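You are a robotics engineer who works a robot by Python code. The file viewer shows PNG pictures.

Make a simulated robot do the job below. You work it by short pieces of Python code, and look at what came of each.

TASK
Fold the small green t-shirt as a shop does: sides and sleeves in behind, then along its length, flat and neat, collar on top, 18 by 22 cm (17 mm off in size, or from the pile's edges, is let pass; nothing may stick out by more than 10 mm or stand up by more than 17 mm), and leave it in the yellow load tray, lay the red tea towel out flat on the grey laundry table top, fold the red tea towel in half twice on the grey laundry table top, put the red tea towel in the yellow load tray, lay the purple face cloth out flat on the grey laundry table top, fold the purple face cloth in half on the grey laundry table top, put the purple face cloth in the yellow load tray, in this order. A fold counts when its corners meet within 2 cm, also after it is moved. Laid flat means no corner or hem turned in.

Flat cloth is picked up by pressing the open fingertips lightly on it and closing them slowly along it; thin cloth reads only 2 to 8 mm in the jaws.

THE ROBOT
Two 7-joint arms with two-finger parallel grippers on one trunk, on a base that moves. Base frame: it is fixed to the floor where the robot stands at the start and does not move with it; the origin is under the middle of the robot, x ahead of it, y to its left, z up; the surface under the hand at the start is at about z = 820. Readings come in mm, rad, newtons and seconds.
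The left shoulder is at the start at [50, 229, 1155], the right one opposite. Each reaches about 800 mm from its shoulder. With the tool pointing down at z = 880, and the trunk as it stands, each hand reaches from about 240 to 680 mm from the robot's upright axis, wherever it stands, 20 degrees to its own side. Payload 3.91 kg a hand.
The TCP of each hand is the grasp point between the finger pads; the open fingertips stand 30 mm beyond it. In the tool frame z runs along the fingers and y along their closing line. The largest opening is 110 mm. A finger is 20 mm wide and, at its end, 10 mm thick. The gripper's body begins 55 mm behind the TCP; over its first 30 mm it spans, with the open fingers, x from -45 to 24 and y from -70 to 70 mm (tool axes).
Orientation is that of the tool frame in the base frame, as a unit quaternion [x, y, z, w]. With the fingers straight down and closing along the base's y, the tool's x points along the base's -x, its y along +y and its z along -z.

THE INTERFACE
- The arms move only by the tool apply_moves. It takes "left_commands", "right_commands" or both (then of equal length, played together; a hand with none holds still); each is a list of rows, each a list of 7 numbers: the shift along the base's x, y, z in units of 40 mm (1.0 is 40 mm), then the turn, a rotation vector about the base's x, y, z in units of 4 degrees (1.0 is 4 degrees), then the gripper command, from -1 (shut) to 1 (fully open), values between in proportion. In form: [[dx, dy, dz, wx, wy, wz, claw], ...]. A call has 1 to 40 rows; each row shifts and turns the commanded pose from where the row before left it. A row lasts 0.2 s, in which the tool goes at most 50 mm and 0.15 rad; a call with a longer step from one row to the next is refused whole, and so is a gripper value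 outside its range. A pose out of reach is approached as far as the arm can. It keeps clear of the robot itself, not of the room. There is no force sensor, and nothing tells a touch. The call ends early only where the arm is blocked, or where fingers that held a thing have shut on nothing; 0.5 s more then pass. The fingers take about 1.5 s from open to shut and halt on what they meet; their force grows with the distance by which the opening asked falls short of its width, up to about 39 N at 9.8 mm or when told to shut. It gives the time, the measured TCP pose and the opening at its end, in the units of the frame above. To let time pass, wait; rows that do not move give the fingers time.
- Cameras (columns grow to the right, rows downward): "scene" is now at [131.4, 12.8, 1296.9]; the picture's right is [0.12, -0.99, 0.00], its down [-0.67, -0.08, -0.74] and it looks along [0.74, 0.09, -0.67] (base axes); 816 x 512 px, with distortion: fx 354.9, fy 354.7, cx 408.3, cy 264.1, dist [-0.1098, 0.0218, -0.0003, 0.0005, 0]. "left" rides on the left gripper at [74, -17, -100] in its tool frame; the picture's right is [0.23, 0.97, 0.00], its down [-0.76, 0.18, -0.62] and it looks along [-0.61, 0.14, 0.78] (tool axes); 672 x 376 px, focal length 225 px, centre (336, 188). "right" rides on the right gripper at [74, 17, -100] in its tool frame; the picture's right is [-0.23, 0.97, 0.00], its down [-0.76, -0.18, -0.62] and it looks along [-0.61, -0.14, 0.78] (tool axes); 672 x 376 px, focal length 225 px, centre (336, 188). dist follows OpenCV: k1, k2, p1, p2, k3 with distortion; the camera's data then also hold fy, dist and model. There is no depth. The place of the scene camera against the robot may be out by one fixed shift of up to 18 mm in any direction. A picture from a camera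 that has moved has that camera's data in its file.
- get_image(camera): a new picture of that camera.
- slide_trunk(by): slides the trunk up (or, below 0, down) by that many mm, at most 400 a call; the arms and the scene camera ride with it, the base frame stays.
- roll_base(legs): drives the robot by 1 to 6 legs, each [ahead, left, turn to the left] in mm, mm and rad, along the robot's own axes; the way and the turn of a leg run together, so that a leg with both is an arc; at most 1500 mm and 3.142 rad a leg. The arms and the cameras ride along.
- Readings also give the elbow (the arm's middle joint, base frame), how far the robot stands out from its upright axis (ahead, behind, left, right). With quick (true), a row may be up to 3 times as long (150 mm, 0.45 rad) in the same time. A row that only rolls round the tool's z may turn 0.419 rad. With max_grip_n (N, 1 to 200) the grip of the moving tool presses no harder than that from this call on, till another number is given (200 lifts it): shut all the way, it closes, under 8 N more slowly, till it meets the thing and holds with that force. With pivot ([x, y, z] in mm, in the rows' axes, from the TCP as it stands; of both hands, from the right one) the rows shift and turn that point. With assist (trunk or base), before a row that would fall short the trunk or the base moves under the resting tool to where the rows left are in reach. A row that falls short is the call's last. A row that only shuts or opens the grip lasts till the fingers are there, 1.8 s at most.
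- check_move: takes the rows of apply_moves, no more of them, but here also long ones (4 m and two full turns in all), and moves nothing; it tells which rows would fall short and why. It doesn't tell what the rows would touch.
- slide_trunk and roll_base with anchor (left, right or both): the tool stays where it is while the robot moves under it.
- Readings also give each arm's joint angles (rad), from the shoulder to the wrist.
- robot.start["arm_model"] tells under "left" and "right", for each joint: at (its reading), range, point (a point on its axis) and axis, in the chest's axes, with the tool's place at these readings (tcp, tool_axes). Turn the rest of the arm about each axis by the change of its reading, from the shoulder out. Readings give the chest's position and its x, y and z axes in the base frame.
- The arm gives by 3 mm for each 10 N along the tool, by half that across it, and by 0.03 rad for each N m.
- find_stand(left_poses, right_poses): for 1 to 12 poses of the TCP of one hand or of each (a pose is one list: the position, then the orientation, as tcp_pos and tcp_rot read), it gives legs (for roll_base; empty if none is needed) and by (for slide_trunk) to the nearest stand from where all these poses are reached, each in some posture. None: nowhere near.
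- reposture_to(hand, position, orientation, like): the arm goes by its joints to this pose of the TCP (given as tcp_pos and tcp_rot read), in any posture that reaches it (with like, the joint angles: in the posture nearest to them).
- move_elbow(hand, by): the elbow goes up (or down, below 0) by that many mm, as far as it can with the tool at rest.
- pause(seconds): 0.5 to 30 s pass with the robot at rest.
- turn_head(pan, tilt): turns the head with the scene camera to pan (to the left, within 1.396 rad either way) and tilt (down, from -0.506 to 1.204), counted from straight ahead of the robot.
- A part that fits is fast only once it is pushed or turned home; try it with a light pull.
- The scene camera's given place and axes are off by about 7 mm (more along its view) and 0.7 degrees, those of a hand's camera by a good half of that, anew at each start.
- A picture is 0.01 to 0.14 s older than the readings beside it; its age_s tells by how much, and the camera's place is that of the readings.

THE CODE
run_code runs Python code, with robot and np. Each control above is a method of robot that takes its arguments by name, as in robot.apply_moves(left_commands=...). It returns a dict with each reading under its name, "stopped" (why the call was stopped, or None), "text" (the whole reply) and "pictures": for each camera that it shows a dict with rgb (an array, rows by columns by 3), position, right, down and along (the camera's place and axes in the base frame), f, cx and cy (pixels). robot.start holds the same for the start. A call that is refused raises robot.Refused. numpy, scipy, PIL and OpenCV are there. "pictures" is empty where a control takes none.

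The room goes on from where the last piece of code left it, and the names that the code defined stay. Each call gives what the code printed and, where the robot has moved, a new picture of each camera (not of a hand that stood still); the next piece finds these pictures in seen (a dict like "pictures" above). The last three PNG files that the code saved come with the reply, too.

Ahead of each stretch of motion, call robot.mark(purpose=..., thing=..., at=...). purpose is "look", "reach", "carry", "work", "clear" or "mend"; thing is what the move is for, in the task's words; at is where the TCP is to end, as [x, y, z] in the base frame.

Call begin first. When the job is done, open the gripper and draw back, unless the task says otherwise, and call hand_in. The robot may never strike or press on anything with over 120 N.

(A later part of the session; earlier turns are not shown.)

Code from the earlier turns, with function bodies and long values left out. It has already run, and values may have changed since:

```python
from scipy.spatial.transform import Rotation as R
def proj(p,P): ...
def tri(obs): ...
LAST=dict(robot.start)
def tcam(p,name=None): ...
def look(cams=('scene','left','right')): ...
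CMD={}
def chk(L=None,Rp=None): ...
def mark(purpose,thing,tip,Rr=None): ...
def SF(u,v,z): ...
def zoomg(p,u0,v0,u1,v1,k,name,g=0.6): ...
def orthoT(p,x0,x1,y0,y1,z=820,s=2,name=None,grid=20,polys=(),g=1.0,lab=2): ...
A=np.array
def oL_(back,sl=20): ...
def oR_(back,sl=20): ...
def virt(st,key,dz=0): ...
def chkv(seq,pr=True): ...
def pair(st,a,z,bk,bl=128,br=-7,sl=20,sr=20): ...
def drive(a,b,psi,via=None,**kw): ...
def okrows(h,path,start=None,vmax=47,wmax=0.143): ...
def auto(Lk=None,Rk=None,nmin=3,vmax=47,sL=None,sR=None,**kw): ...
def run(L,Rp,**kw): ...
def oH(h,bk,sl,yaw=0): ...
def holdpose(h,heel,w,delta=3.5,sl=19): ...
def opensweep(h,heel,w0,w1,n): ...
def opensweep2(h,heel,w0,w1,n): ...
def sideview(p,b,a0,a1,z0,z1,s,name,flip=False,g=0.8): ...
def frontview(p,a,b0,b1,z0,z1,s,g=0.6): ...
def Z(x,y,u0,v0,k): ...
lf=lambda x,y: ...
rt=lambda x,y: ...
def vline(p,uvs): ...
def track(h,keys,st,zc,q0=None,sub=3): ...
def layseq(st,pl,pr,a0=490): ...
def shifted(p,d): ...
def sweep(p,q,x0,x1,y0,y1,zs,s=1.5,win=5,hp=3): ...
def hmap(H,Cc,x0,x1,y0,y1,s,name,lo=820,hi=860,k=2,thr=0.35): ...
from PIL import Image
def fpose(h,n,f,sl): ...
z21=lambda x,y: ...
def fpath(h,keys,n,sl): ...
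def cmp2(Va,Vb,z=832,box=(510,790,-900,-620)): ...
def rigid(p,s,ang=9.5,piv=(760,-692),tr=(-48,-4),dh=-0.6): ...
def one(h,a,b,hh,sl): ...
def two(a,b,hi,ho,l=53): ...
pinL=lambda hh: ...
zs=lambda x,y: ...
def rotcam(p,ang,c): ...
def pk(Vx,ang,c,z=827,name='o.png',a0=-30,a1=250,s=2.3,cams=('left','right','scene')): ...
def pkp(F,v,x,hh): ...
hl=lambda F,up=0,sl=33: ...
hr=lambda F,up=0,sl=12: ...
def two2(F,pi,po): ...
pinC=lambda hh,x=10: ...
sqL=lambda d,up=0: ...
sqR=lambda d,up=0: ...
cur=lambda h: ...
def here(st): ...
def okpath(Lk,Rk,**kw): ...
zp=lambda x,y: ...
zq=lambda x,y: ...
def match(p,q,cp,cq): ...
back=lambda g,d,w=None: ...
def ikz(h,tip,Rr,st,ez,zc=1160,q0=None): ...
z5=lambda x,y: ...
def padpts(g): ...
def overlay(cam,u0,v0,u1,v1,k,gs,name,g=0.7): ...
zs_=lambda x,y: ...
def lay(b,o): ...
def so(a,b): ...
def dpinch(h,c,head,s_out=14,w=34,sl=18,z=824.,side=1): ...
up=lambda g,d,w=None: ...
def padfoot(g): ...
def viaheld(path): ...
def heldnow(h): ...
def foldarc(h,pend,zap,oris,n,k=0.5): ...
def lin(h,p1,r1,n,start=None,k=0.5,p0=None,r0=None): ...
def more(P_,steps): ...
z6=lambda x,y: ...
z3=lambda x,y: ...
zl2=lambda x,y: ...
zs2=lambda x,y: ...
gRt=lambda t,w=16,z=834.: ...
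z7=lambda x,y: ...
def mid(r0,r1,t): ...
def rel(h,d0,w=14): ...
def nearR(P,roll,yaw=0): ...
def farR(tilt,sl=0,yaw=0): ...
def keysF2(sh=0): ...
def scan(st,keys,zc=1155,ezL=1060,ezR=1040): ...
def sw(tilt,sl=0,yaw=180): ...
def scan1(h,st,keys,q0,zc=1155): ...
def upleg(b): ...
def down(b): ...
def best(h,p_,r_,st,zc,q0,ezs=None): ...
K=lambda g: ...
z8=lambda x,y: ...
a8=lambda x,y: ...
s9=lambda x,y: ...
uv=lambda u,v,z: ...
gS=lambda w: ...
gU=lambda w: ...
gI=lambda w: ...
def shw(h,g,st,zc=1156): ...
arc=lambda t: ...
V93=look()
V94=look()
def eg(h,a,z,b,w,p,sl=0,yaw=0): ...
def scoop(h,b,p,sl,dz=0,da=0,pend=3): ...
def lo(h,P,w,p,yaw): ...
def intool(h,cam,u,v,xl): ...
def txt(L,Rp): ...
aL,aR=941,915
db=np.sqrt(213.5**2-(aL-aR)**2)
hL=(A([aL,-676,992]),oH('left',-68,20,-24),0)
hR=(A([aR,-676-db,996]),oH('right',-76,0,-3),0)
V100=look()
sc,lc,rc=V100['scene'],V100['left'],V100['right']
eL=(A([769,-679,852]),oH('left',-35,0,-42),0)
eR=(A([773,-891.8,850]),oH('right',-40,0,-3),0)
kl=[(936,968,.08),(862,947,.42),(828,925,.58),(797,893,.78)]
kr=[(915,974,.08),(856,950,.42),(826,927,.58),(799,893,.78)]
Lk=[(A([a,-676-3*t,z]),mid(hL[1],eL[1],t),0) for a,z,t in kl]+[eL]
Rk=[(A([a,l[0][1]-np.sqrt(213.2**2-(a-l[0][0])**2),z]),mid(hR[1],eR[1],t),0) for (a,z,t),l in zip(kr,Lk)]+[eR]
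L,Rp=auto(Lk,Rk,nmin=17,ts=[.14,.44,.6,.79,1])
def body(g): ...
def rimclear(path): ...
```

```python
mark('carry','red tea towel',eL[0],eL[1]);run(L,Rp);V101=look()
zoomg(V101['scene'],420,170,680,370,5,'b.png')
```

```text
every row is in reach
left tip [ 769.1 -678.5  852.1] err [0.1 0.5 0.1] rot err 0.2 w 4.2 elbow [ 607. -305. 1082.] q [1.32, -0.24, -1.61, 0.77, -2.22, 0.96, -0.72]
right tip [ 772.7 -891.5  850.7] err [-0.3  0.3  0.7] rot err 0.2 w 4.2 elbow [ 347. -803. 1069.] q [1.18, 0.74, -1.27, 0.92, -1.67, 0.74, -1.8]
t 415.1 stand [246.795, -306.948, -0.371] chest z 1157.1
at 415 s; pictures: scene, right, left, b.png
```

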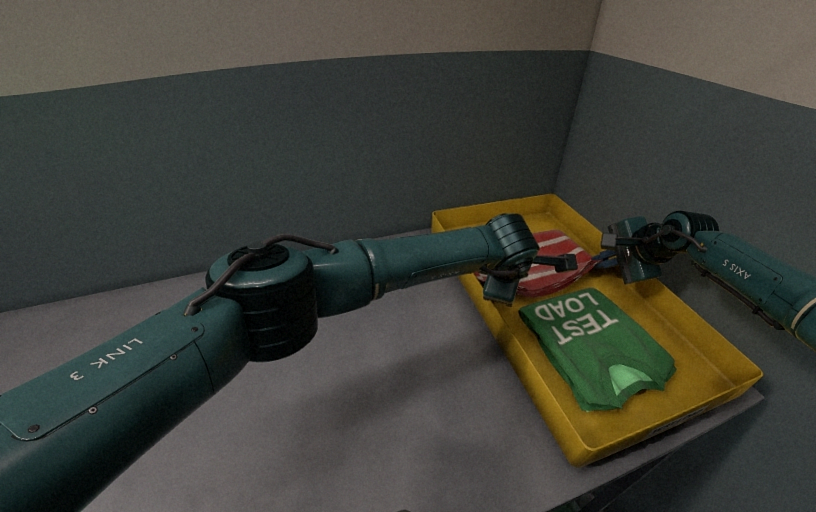

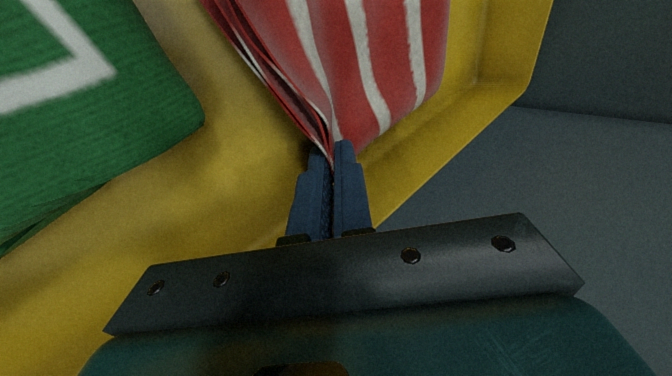

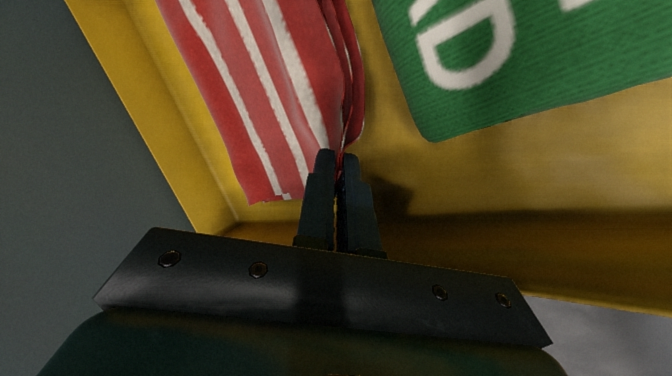

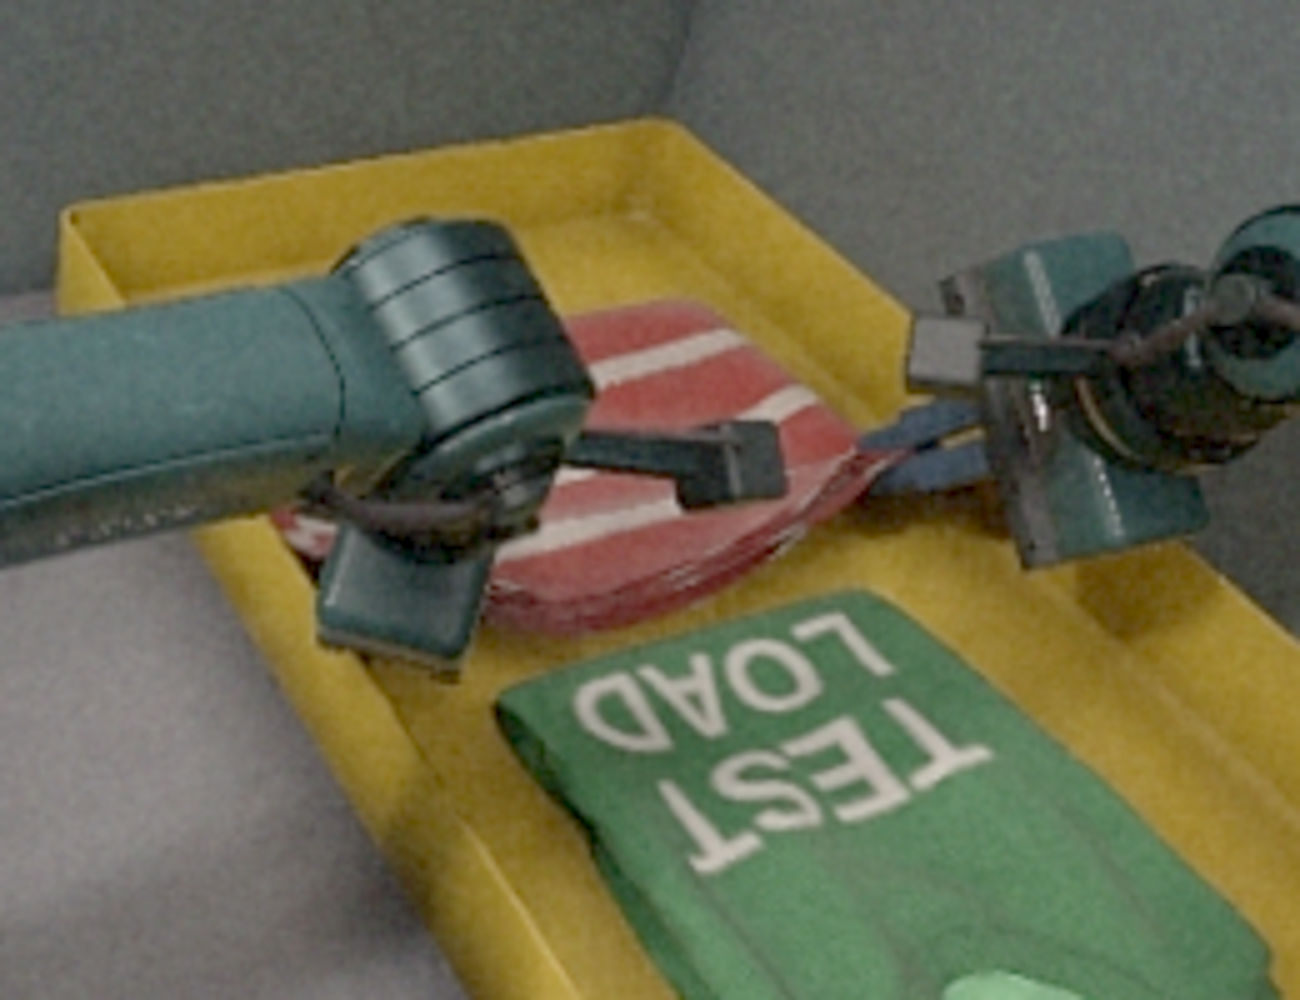

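```python
def rel2(h,dz,w=18,d=30):
    p_,r_,_=CMD[h];f=r_.apply([0,0,1]);hz=A([f[0],f[1],0]);hz/=np.linalg.norm(hz);p1=p_+[0,0,dz]
    return [(p1,r_,0),(p1,r_,w),(p1-hz*5,r_,w),(p1-hz*d*.55+[0,0,1],r_,w),(p1-hz*d+[0,0,8],r_,w),(p1-hz*(d+6)+[0,0,28],r_,w),(p1-hz*(d+6)+[0,0,52],r_,w),(p1-hz*(d+6)+[0,0,66],r_,w)]
L=rel2('left',-3);Rp=rel2('right',-5)
print(rimclear(L),rimclear(Rp))
mark('clear','red tea towel',L[-1][0],L[-1][1]);run(L,Rp);V102=look()
zoomg(V102['scene'],420,170,680,370,5,'b.png')
orthoT(V102['left'],700,960,-800,-620,z=828,s=4,g=0.6,name='a.png',grid=10);
```

```text
[(878, 878), (878, 878), (878, 878), (879, 879), (886, 886), (906, 906), (930, 930), (944, 944)] [(865, 955), (865, 955), (865, None), (866, None), (873, None), (893, None), (917, None), (931, None)]
every row is in reach
left tip [ 741.4 -654.   915.4] err [-0.9  0.9  0.4] rot err 0.2 w 18.1 elbow [ 639. -270. 1113.] q [1.43, -0.09, -1.58, 1.14, -2.21, 1.15, -0.57]
right tip [ 736.6 -889.7  912.1] err [-0.5  0.2  1.1] rot err 0.2 w 18.1 elbow [ 300. -830. 1096.] q [1.23, 0.92, -1.26, 1.22, -1.72, 0.84, -1.64]
t 417.7 stand [246.795, -306.948, -0.371] chest z 1157.1
at 418 s; pictures: scene, right, left, b.png, a.png
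```

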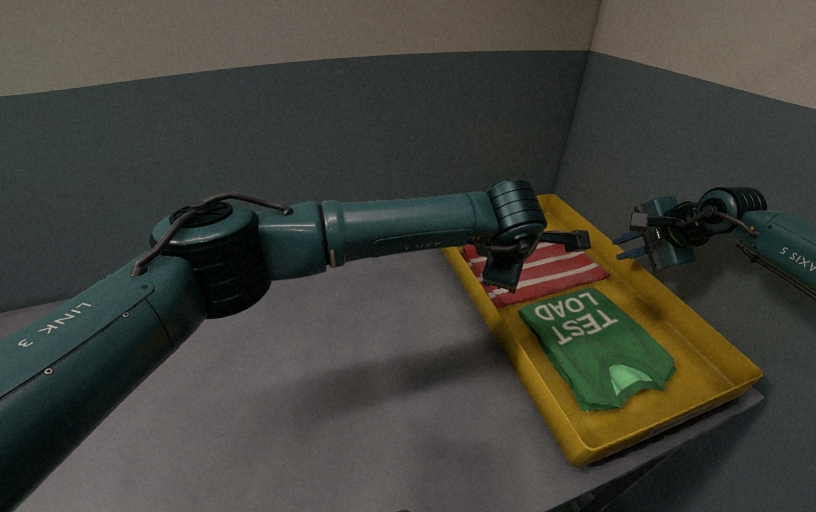

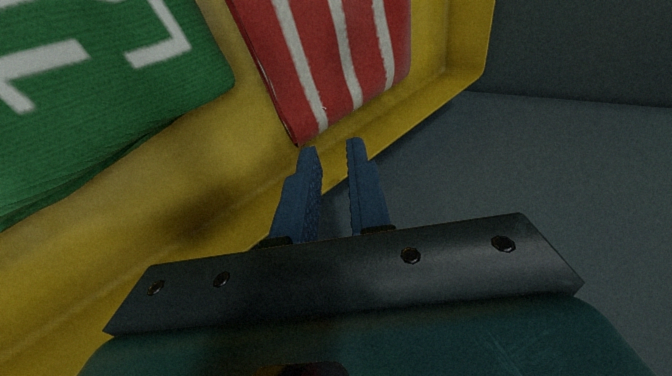

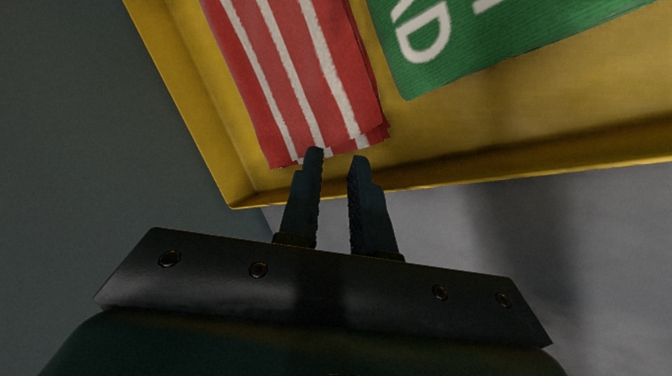

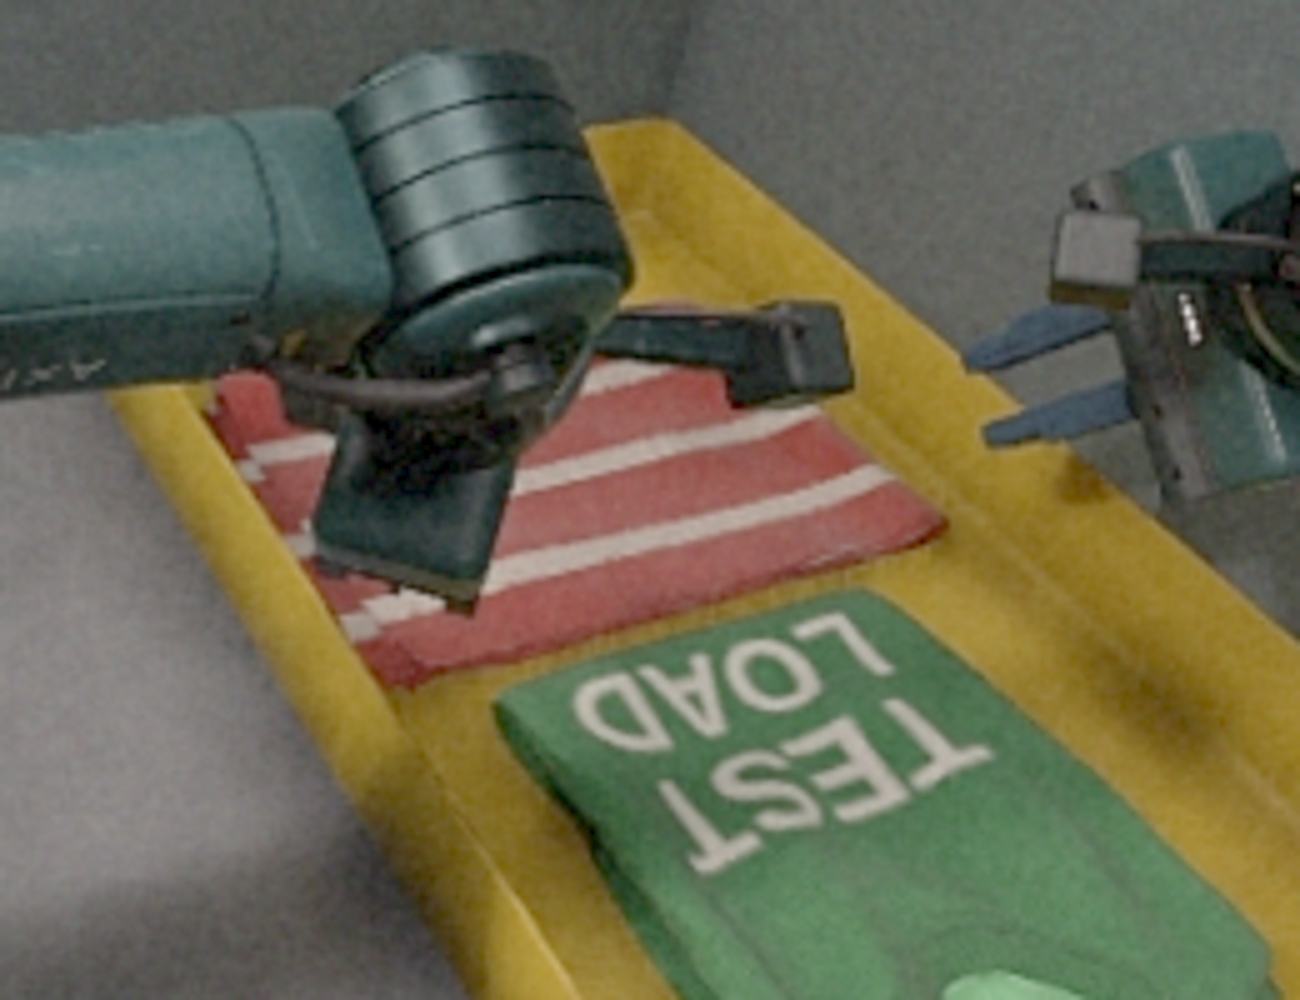

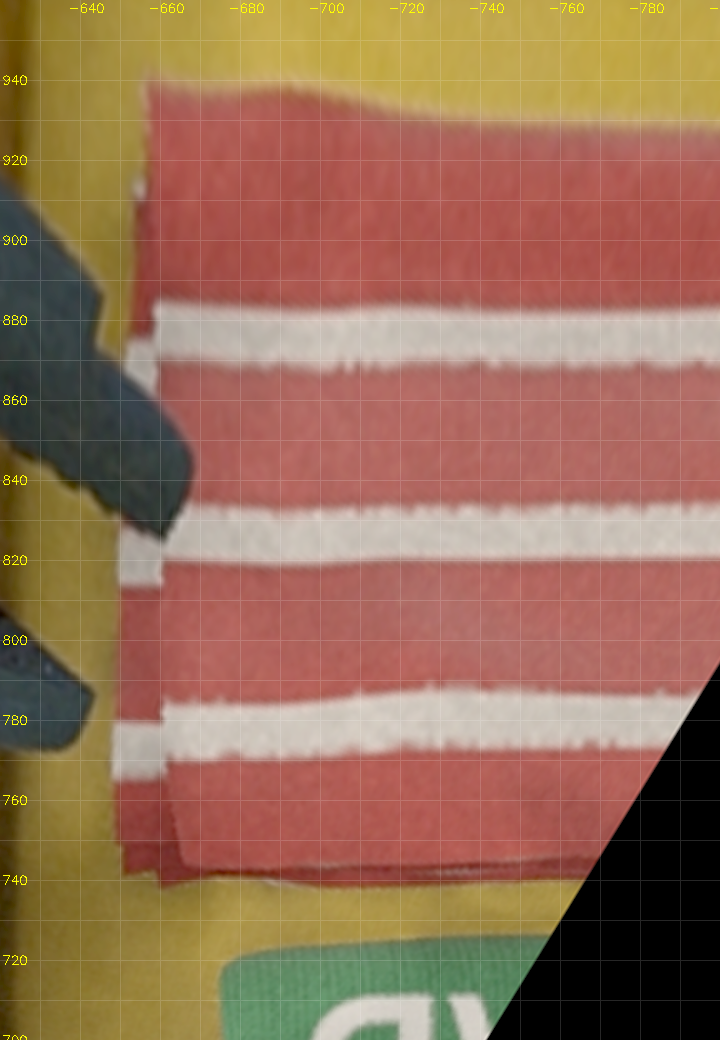

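```python
lc=V102['left']
ims=[look(('left',))['left']['rgb'].astype(float) for i in range(6)]
lca=dict(lc);lca['rgb']=np.mean(ims,0).astype(np.uint8)
zoomg(lca,355,105,405,155,18,'a.png',g=0.5)
orthoT(lca,725,790,-695,-635,z=828,s=14,g=0.5,name='b.png',grid=10,lab=1);print(lc['position'])
```

```text
[ 647.6 -674.  1026.1]
at 418 s; pictures: a.png, b.png
```

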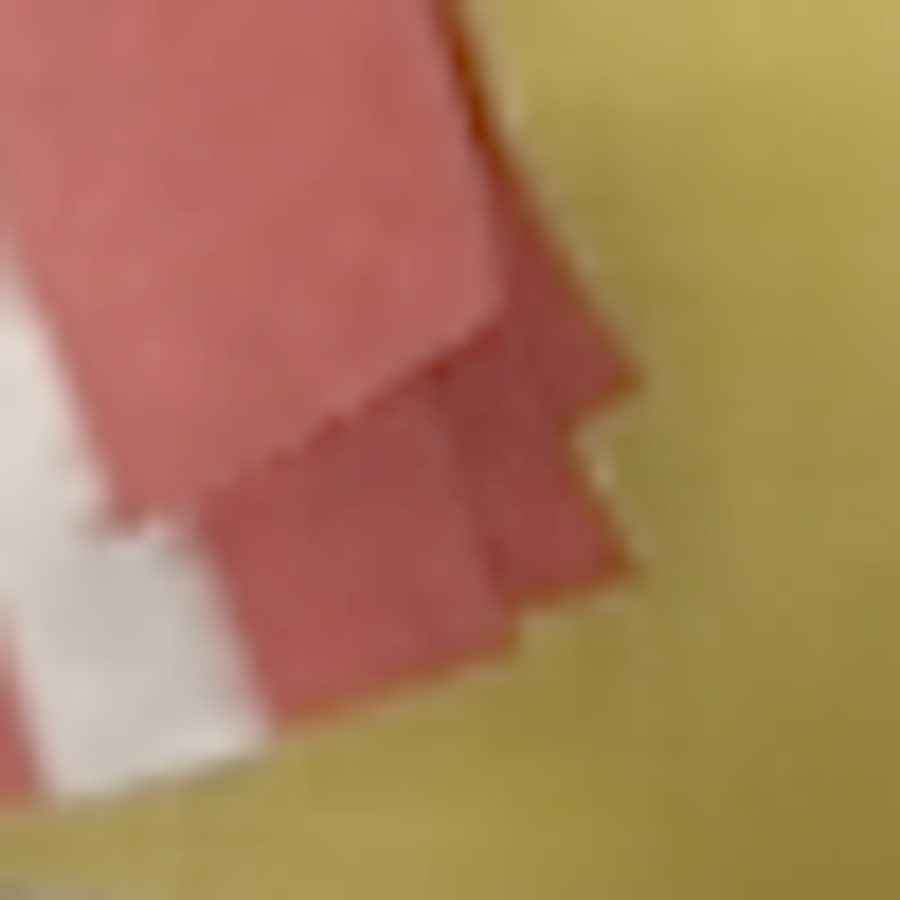

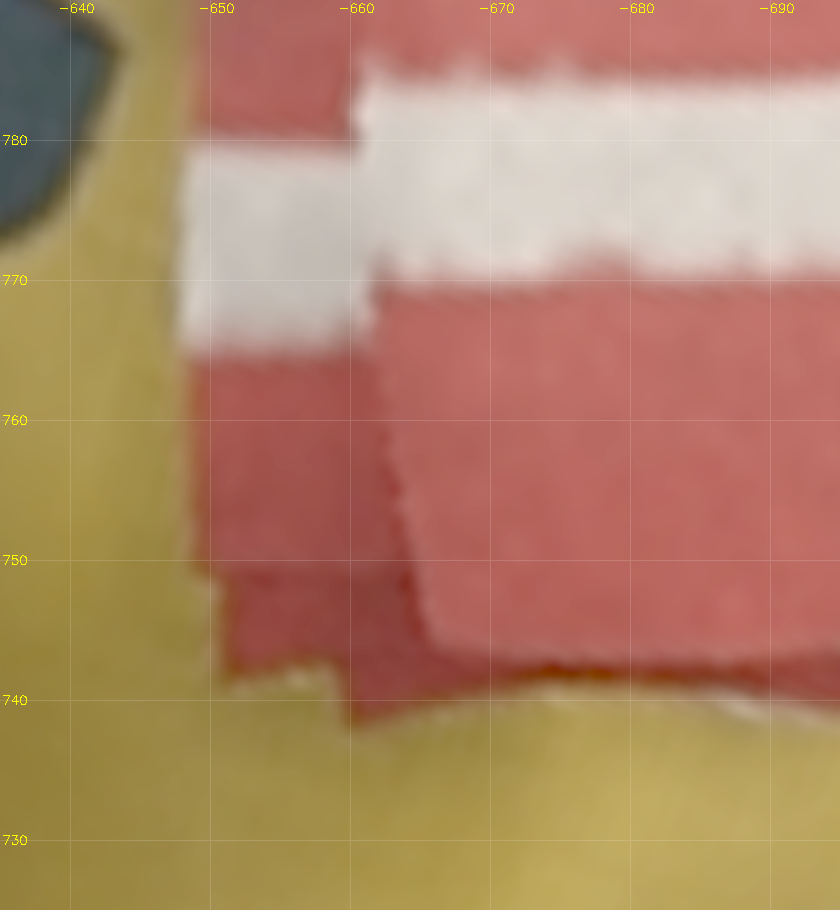

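```python
Rn=R.from_euler('z',-14,degrees=True)*sw(7,4,180);nn=Rn.apply([0,1,0]);nn*=-np.sign(nn[1])
Po=A([771,-650.5,827.3])
gN=lambda w:(Po+nn*(w/2+5),Rn,w)
tL=(A([735,-270,985]),oH('left',-8,12,-21),30)
Lk=[(A([735,-600,960]),oH('left',-28,5,-38),22),tL]
Rk=[(A([745,-830,925]),mid(CMD['right'][1],Rn,0.3),20),up(gN(25),55),up(gN(25),28)]
L,Rp=auto(Lk,Rk,nmin=12);print(len(L),txt(L,Rp+[gN(25)]) if 0 else txt(L,Rp))
print([int(np.linalg.norm(l[0]-r[0])) for l,r in zip(L,Rp)]);print(rimclear(Rp[-4:]+[gN(25)]))
orthoT(lca,725,800,-705,-635,z=828,s=10,g=0.5,name='b.png',grid=10,lab=1,polys=padfoot(gN(25)));
```

```text
17 every row is in reach
[236, 239, 244, 250, 257, 265, 271, 276, 282, 290, 301, 316, 334, 355, 377, 399, 418]
[(961, 965), (957, 961), (946, 950), (929, 933), (901, 905)]
at 418 s; pictures: scene, b.png
```

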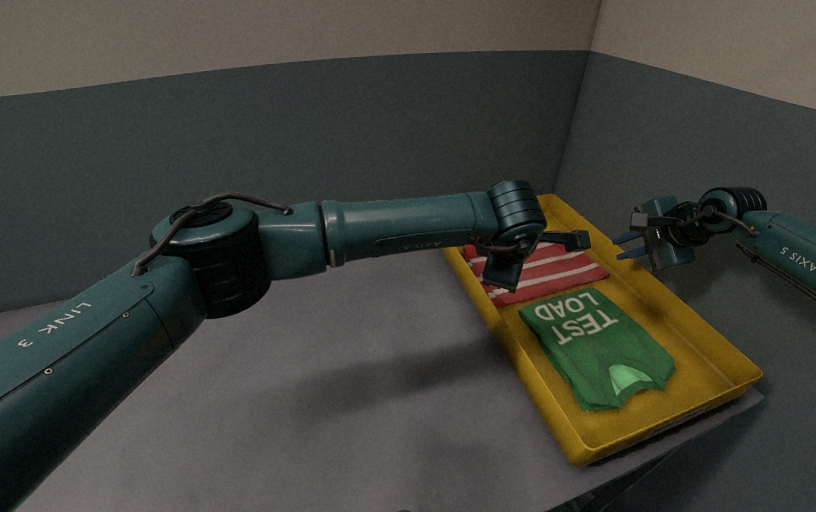

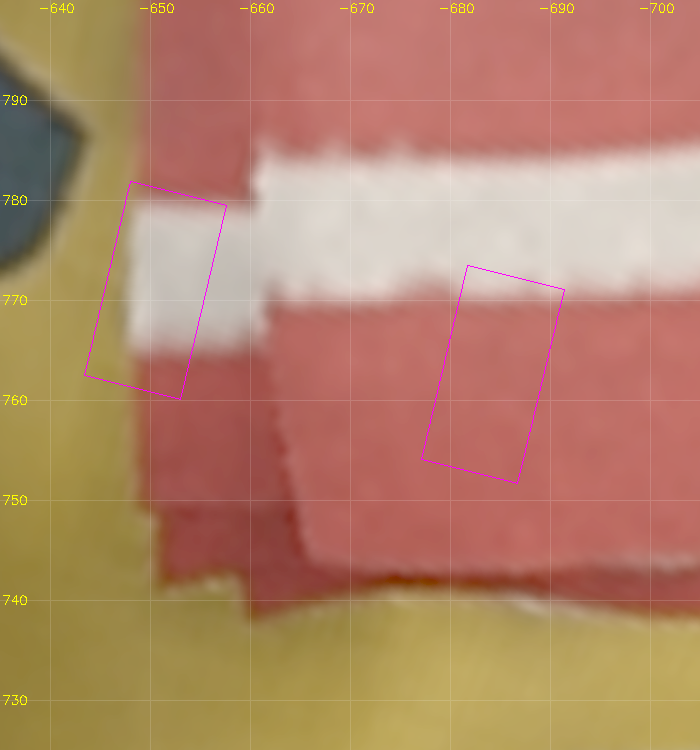

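```python
mark('mend','red tea towel',gN(25)[0],Rn);run(L,Rp);V103=look()
orthoT(V103['right'],720,810,-715,-625,z=831,s=10,g=0.5,name='b.png',grid=10,lab=1,polys=padfoot(gN(25)));print(V103['right']['position'])
```

```text
every row is in reach
left tip [ 734.8 -268.5  985.1] err [-0.2  1.5  0.1] rot err 0.3 w 30.0 elbow [ 629.   63. 1137.] q [1.42, 1.04, -1.25, 1.99, -1.55, 1.53, -0.64]
right tip [ 765.7 -667.1  857.8] err [-1.1  0.3  0.4] rot err 0.1 w 24.1 elbow [ 463. -698. 1079.] q [1.29, 0.23, -1.27, 0.92, -2.06, 1.58, 0.5]
t 421.6 stand [246.795, -306.948, -0.371] chest z 1157.1
[ 824.9 -684.6  987.6]
at 422 s; pictures: scene, right, left, b.png
```

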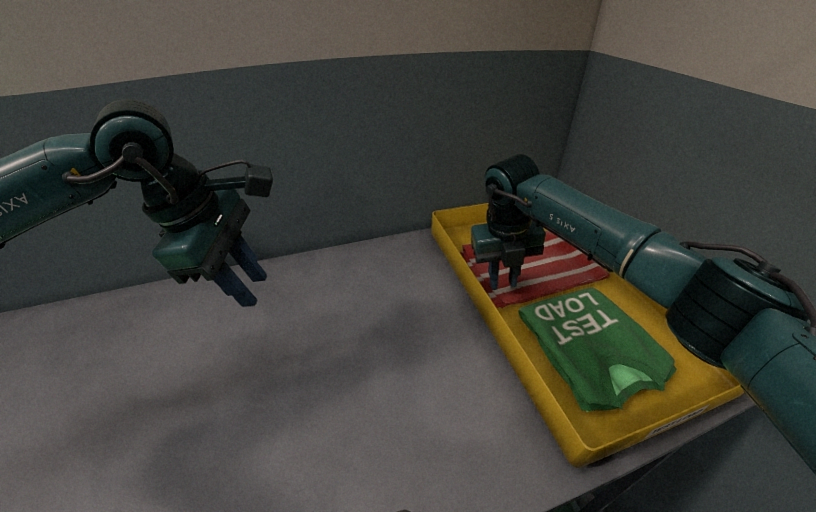

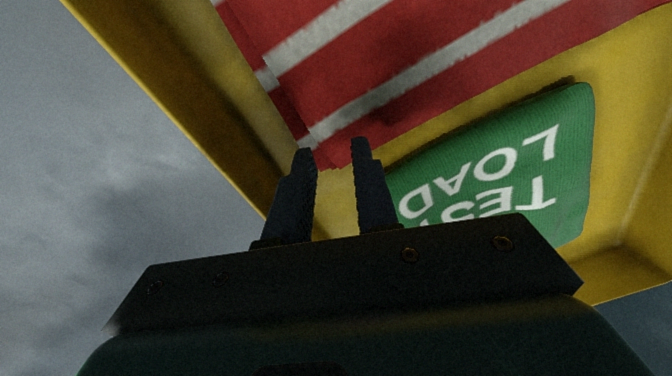

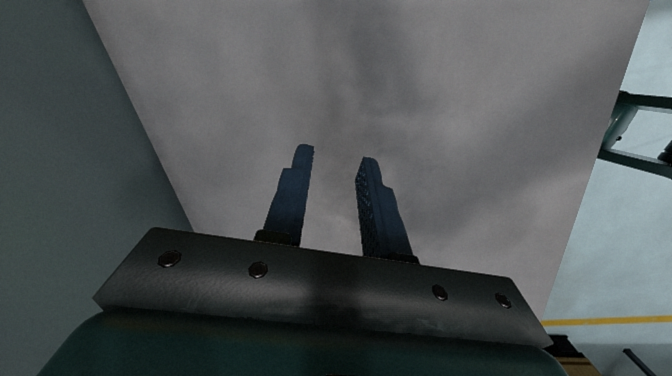

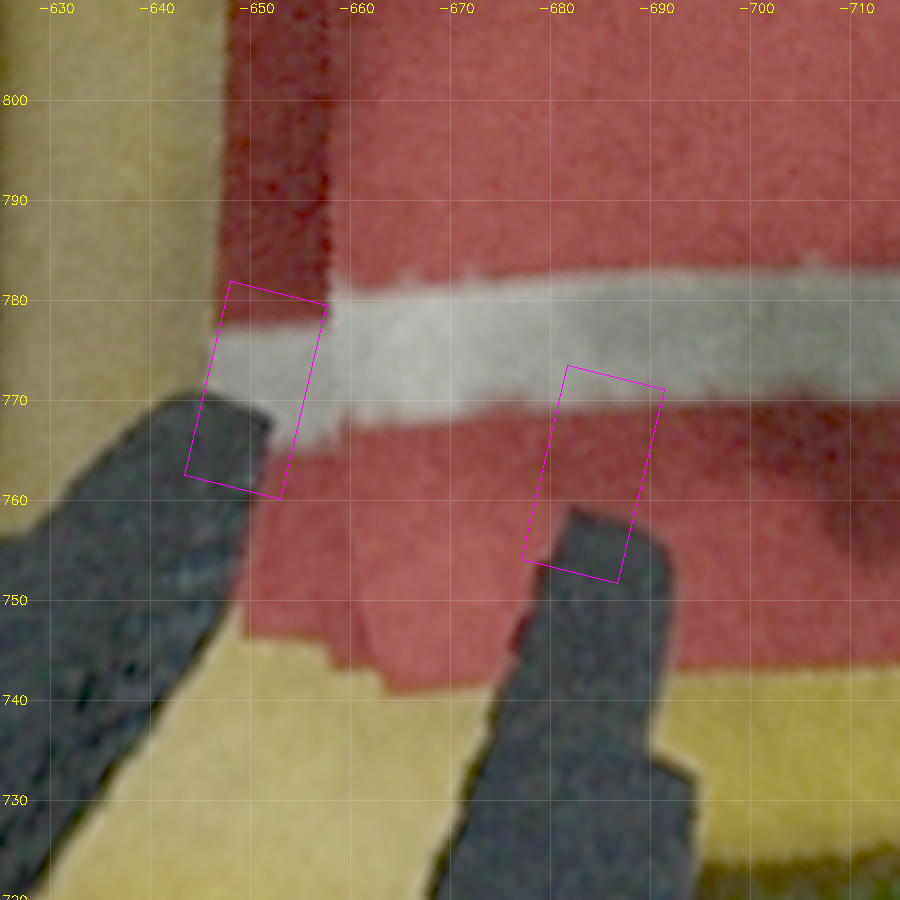

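```python
rc=V103['right']
def stripes(cam,b,z,a0=755,a1=890):
    aa=np.arange(a0,a1,0.25);P=np.c_[aa,np.full_like(aa,b),np.full_like(aa,z)];uv_=proj(cam,P)
    from scipy.ndimage import map_coordinates,gaussian_filter1d
    im=cam['rgb'].astype(float);v=map_coordinates(im[...,1]/(im[...,0]+1),[uv_[:,1],uv_[:,0]],order=1,mode='nearest');v=gaussian_filter1d(v,3)
    th=0.72;i=np.where((v[1:]>th)!=(v[:-1]>th))[0];return aa[i]
for b in(-668,-675,-690): print('L',stripes(lca,b,830),'R',stripes(rc,b+2,831))
for b in(-668,-675): print('table V93',stripes(V93['left'],b+600,826.5,420,560),'V94',stripes(V94['left'],b+600,826.5,420,560))
```

```text
L [769.2 782.2 818.8 831.5 868.2 880.8] R [768.2 781.  818.  830.5 874. ]
L [769.8 782.5 818.2 830.8 867.5 880.2] R [769.5 781.5 818.2 830.5 881.8]
L [769.5 782.  817.5 829.5 867.2 879.5] R [756.5 770.  782.2 819.  831.2]
table V93 [434.  446.  483.2 495.5 532.5 544. ] V94 [432.2 445.  481.2 493.8 530.8 543.2]
table V93 [435.5 446.2 483.5 495.5 532.2 543.8] V94 [433.2 444.8 481.  493.2 530.2 542.8]
at 422 s; pictures: none, as the robot has not moved
```

```python
Po=A([765.5,-647.5,826.3])
_,Rp=auto(None,[gN(25)],nmin=5)
ws=[25,22,19,16,13,13]
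Rp+=[(gN((w+wp)/2)[0],Rn,w) for wp,w in zip([25]+ws[:-1],ws)]
Rp+=[up(gN(13),4),up(gN(13),18),up(gN(13),40),(gN(13)[0]+[-4,0,62],Rn,22),(gN(13)[0]+[-8,0,72],Rn,34)]
mark('mend','red tea towel',gN(13)[0],Rn);run(None,Rp);V104=look()
rc=dict(V104['right']);rc['rgb']=np.mean([look(('right',))['right']['rgb'].astype(float) for i in range(5)],0).astype(np.uint8)
orthoT(rc,720,810,-715,-625,z=831,s=10,g=0.5,name='b.png',grid=10,lab=1);
zoomg(V104['scene'],420,170,680,370,5,'a.png')
```

```text
every row is in reach
left tip [ 734.8 -268.9  985.1] err [-0.2  1.1  0.1] rot err 0.3 w 30.0 elbow [ 629.   62. 1137.] q [1.42, 1.04, -1.25, 1.99, -1.55, 1.53, -0.64]
right tip [ 754.7 -658.4  900.9] err [-0.1  0.1  1.2] rot err 0.3 w 33.6 elbow [ 459. -712. 1095.] q [1.34, 0.28, -1.26, 1.04, -2.02, 1.68, 0.56]
t 425.6 stand [246.795, -306.948, -0.371] chest z 1157.1
at 426 s; pictures: scene, right, b.png, a.png
```

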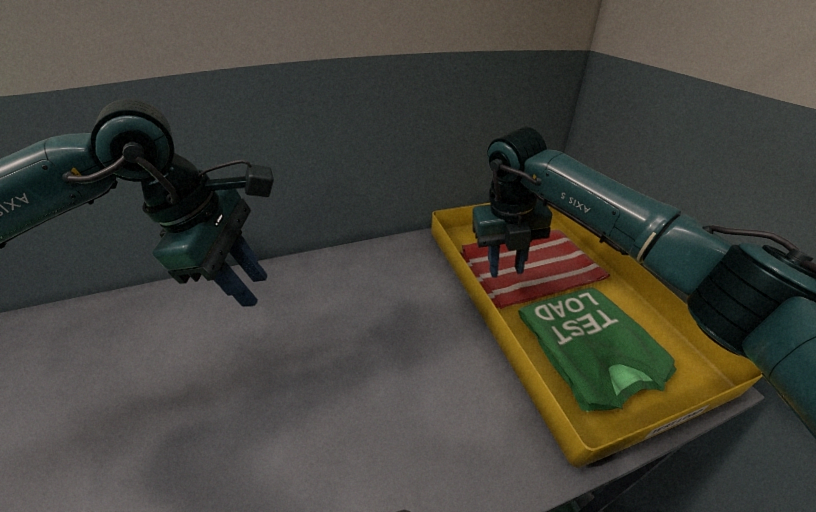

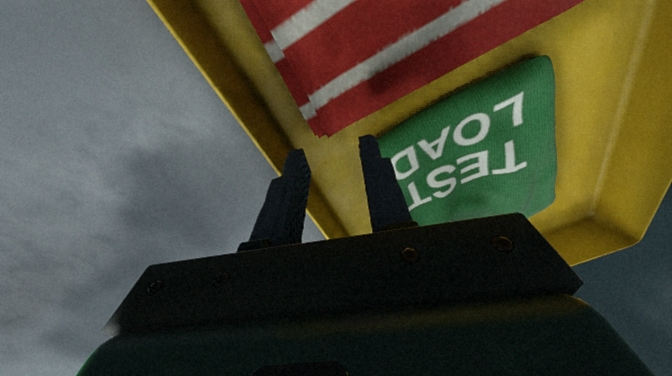

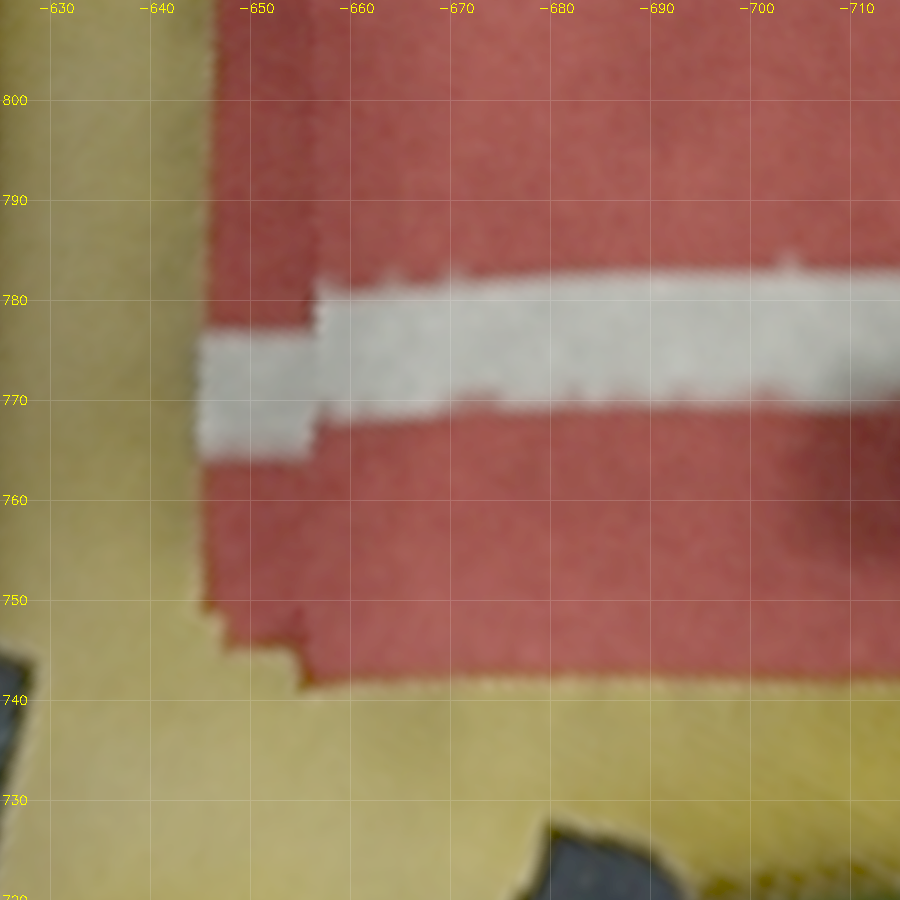

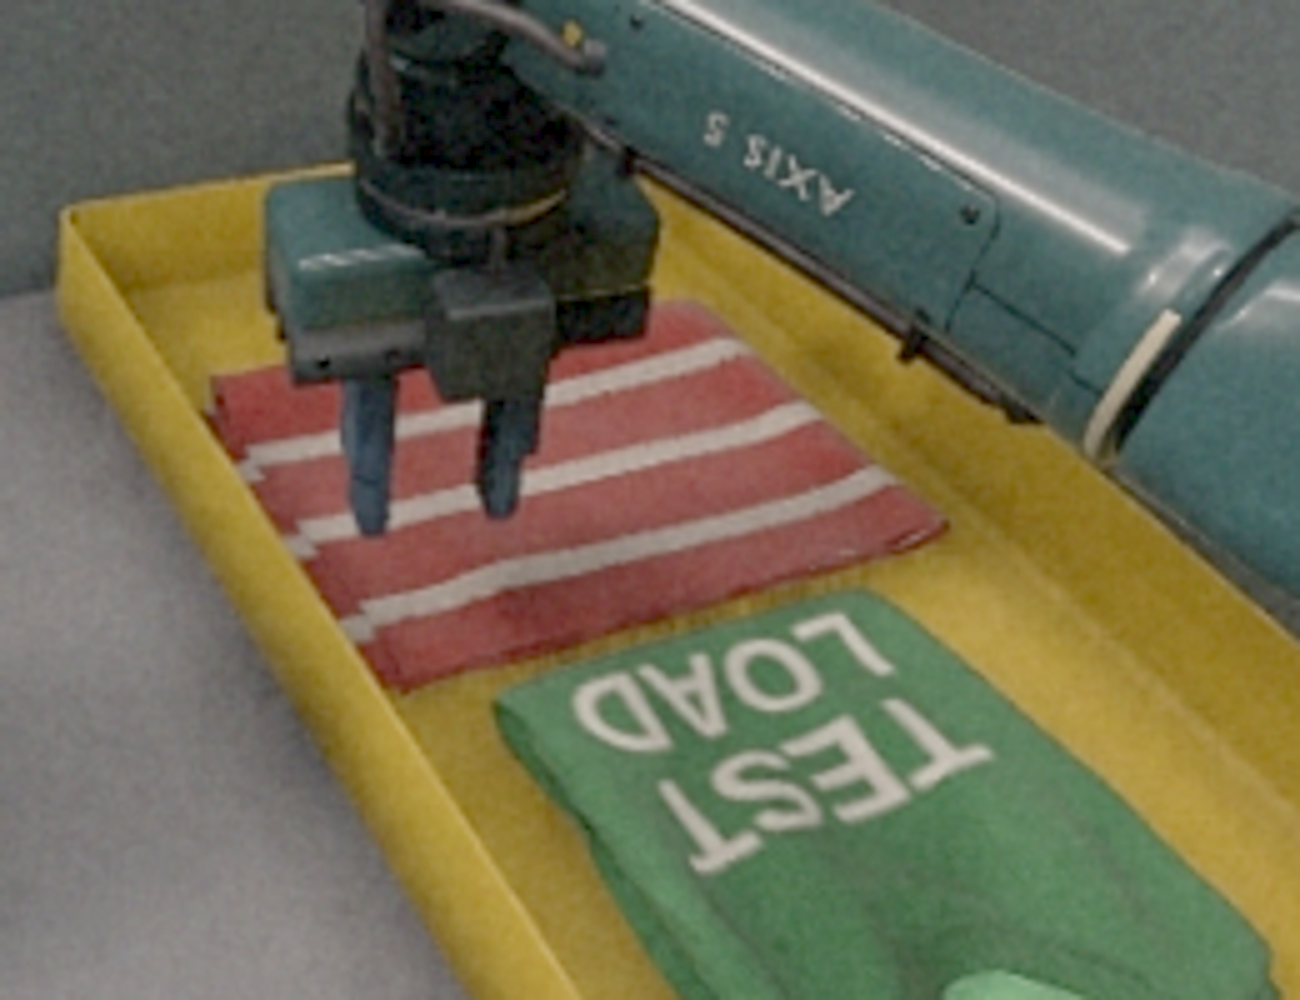

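```python
zoomg(V101['left'],235,170,305,220,14,'a.png',g=0.5);zoomg(lca,255,140,325,190,14,'b.png',g=0.5)
s0=tcam(robot.start['pictures']['scene']);Image.fromarray(s0['rgb']).resize((1632,1024),Image.BICUBIC).save('c.png');print(s0['position'])
```

```text
[ 127.5   -4.5 1292. ]
at 426 s; pictures: a.png, b.png, c.png
```

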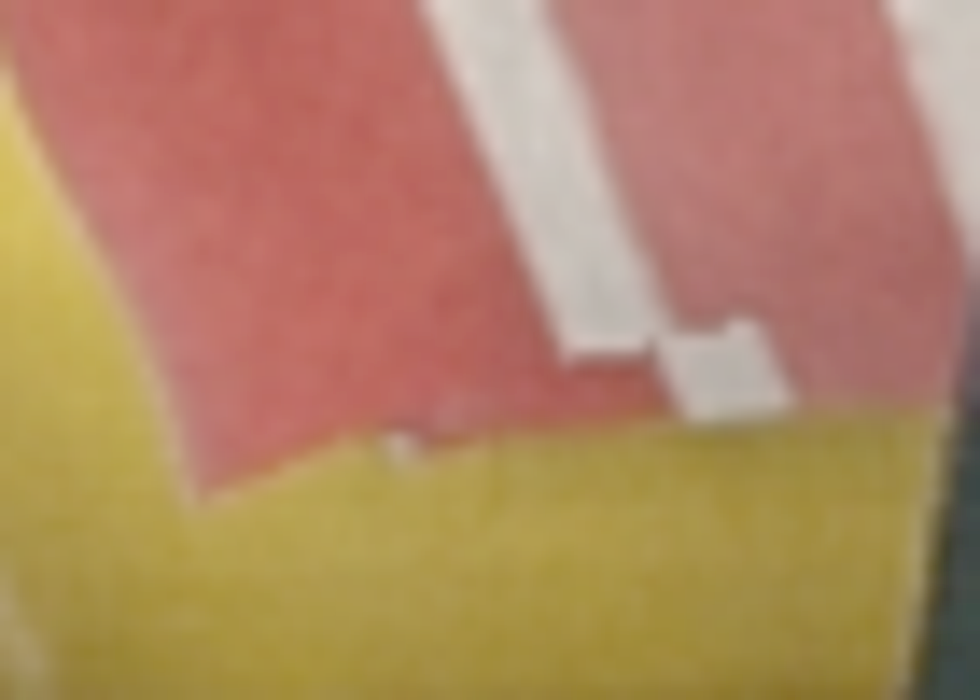

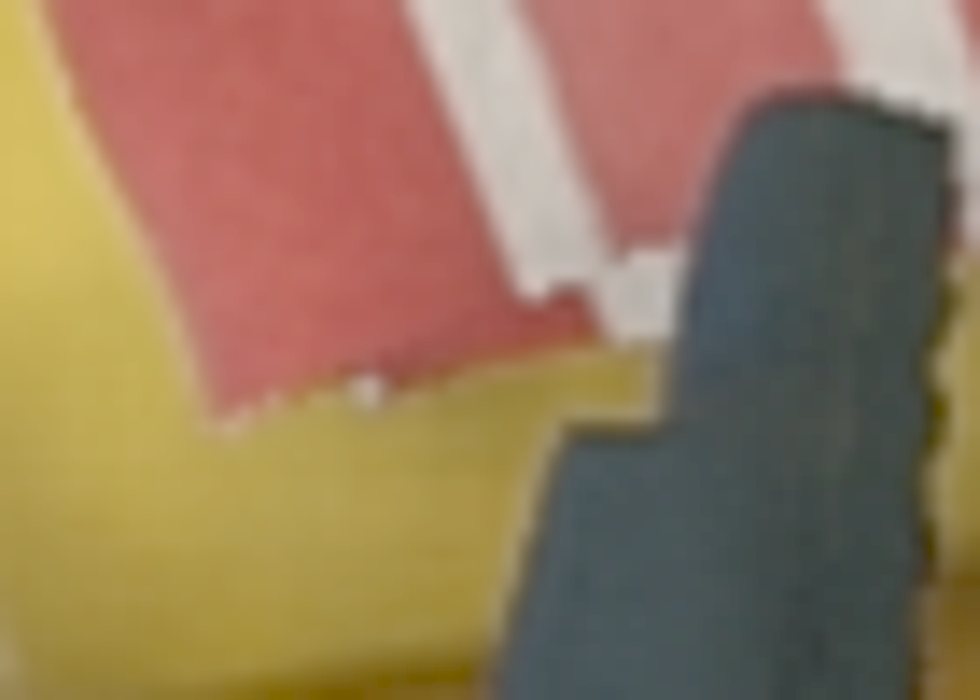

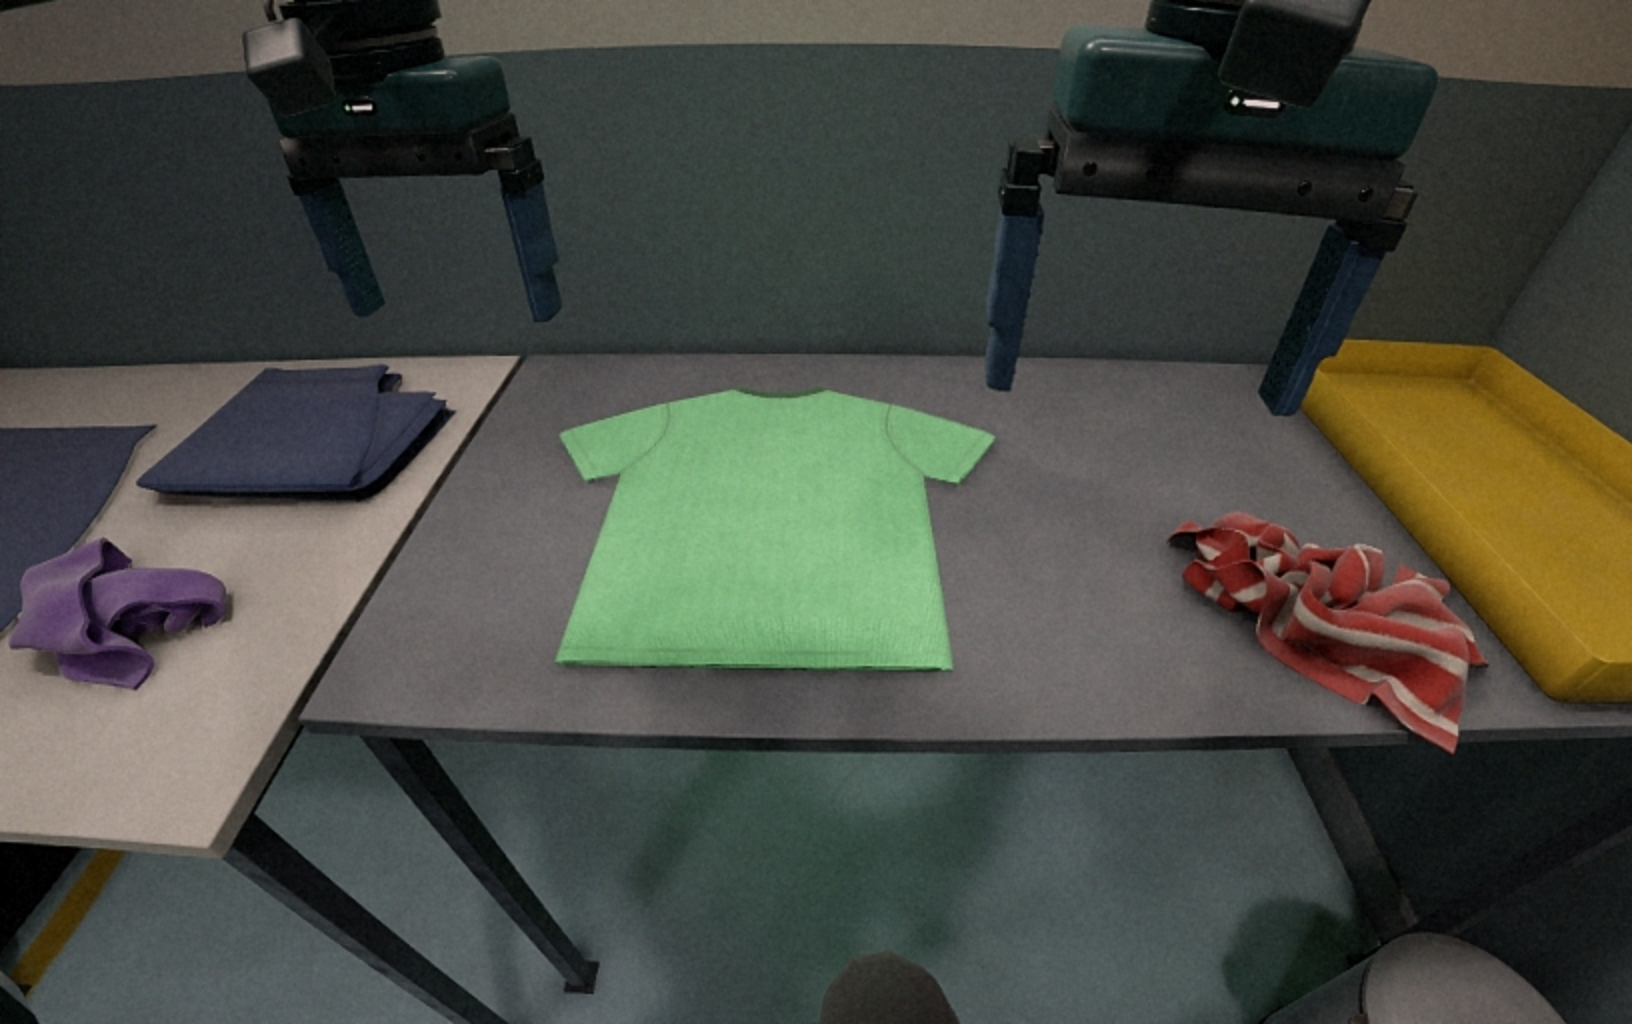

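```python
tR=(A([600,-640,985]),oH('right',-8,12,-21),30)
_,Rp=auto(None,[(A([720,-655,950]),mid(Rn,tR[1],0.25),32),tR],nmin=8)
mark('clear','red tea towel',tR[0],tR[1]);run(None,Rp)
robot.mark(purpose='look',thing='purple face cloth',at=[float(v) for v in LAST['right_tcp_pos']] if 'right_tcp_pos' in LAST else [0,0,0]) if 0 else None
print([k for k in LAST.keys()]);print(LAST.get('text','')[:1500])
```

```text
every row is in reach
left tip [ 734.7 -269.   985.2] err [-0.3  1.   0.2] rot err 0.3 w 30.0 elbow [ 629.   62. 1137.] q [1.42, 1.04, -1.25, 1.99, -1.55, 1.53, -0.64]
right tip [ 599.  -639.7  985.8] err [-1.   0.3  0.8] rot err 0.1 w 30.7 elbow [ 315. -828. 1108.] q [1.3, 0.88, -1.09, 1.95, -1.64, 1.63, -0.57]
t 429.0 stand [246.795, -306.948, -0.371] chest z 1157.1
['stopped', 'text', 't', 'left_tcp_pos', 'left_tcp_rot', 'left_grip_width', 'left_joint angles', 'left_elbow', 'right_tcp_pos', 'right_tcp_rot', 'right_grip_width', 'right_joint angles', 'right_elbow', 'trunk travel left (down, up)', 'robot x, y, heading', 'stands out', 'chest position', 'chest axes', 'head pan, tilt', 'pictures', 'arm_model', 'taken', "left joints allow a turn about the tool's z of", "right joints allow a turn about the tool's z of", 'stopped in leg 2', 'stopped in row 2 (right hand)']
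t: 429.0
left_tcp_pos: [757.4, -179.8, 1014.3]
left_tcp_rot: [-0.602, 0.789, -0.117, -0.039]
left_grip_width: 30.0
left_joint angles: [1.421, 1.038, -1.25, 1.988, -1.553, 1.529, -0.635]
left_elbow: [618.0, 131.1, 1137.0]
right_tcp_pos: [660.1, -575.1, 1014.9]
right_tcp_rot: [0.781, 0.612, 0.124, -0.009]
right_grip_width: 30.7
right_joint angles: [1.295, 0.881, -1.089, 1.953, -1.644, 1.634, -0.574]
right_elbow: [403.9, -788.1, 1107.9]
right joints allow a turn about the tool's z of: [3.491, -2.443]
trunk travel left (down, up): [-377.0, 126.0]
robot x, y, heading: [279.0, -278.0, -0.261]
stands out: [500.0, 300.0, 550.0, 530.0]
chest position: [276.2, -280.3, 1157.1]
chest axes: [[0.9654, -0.2608, 0.0], [0.2608, 0.9654, 0.0], [0.0, 0.0, 1.0]]
head pan, tilt: [0.052, 0.698]
at 429 s; pictures: scene, right
```

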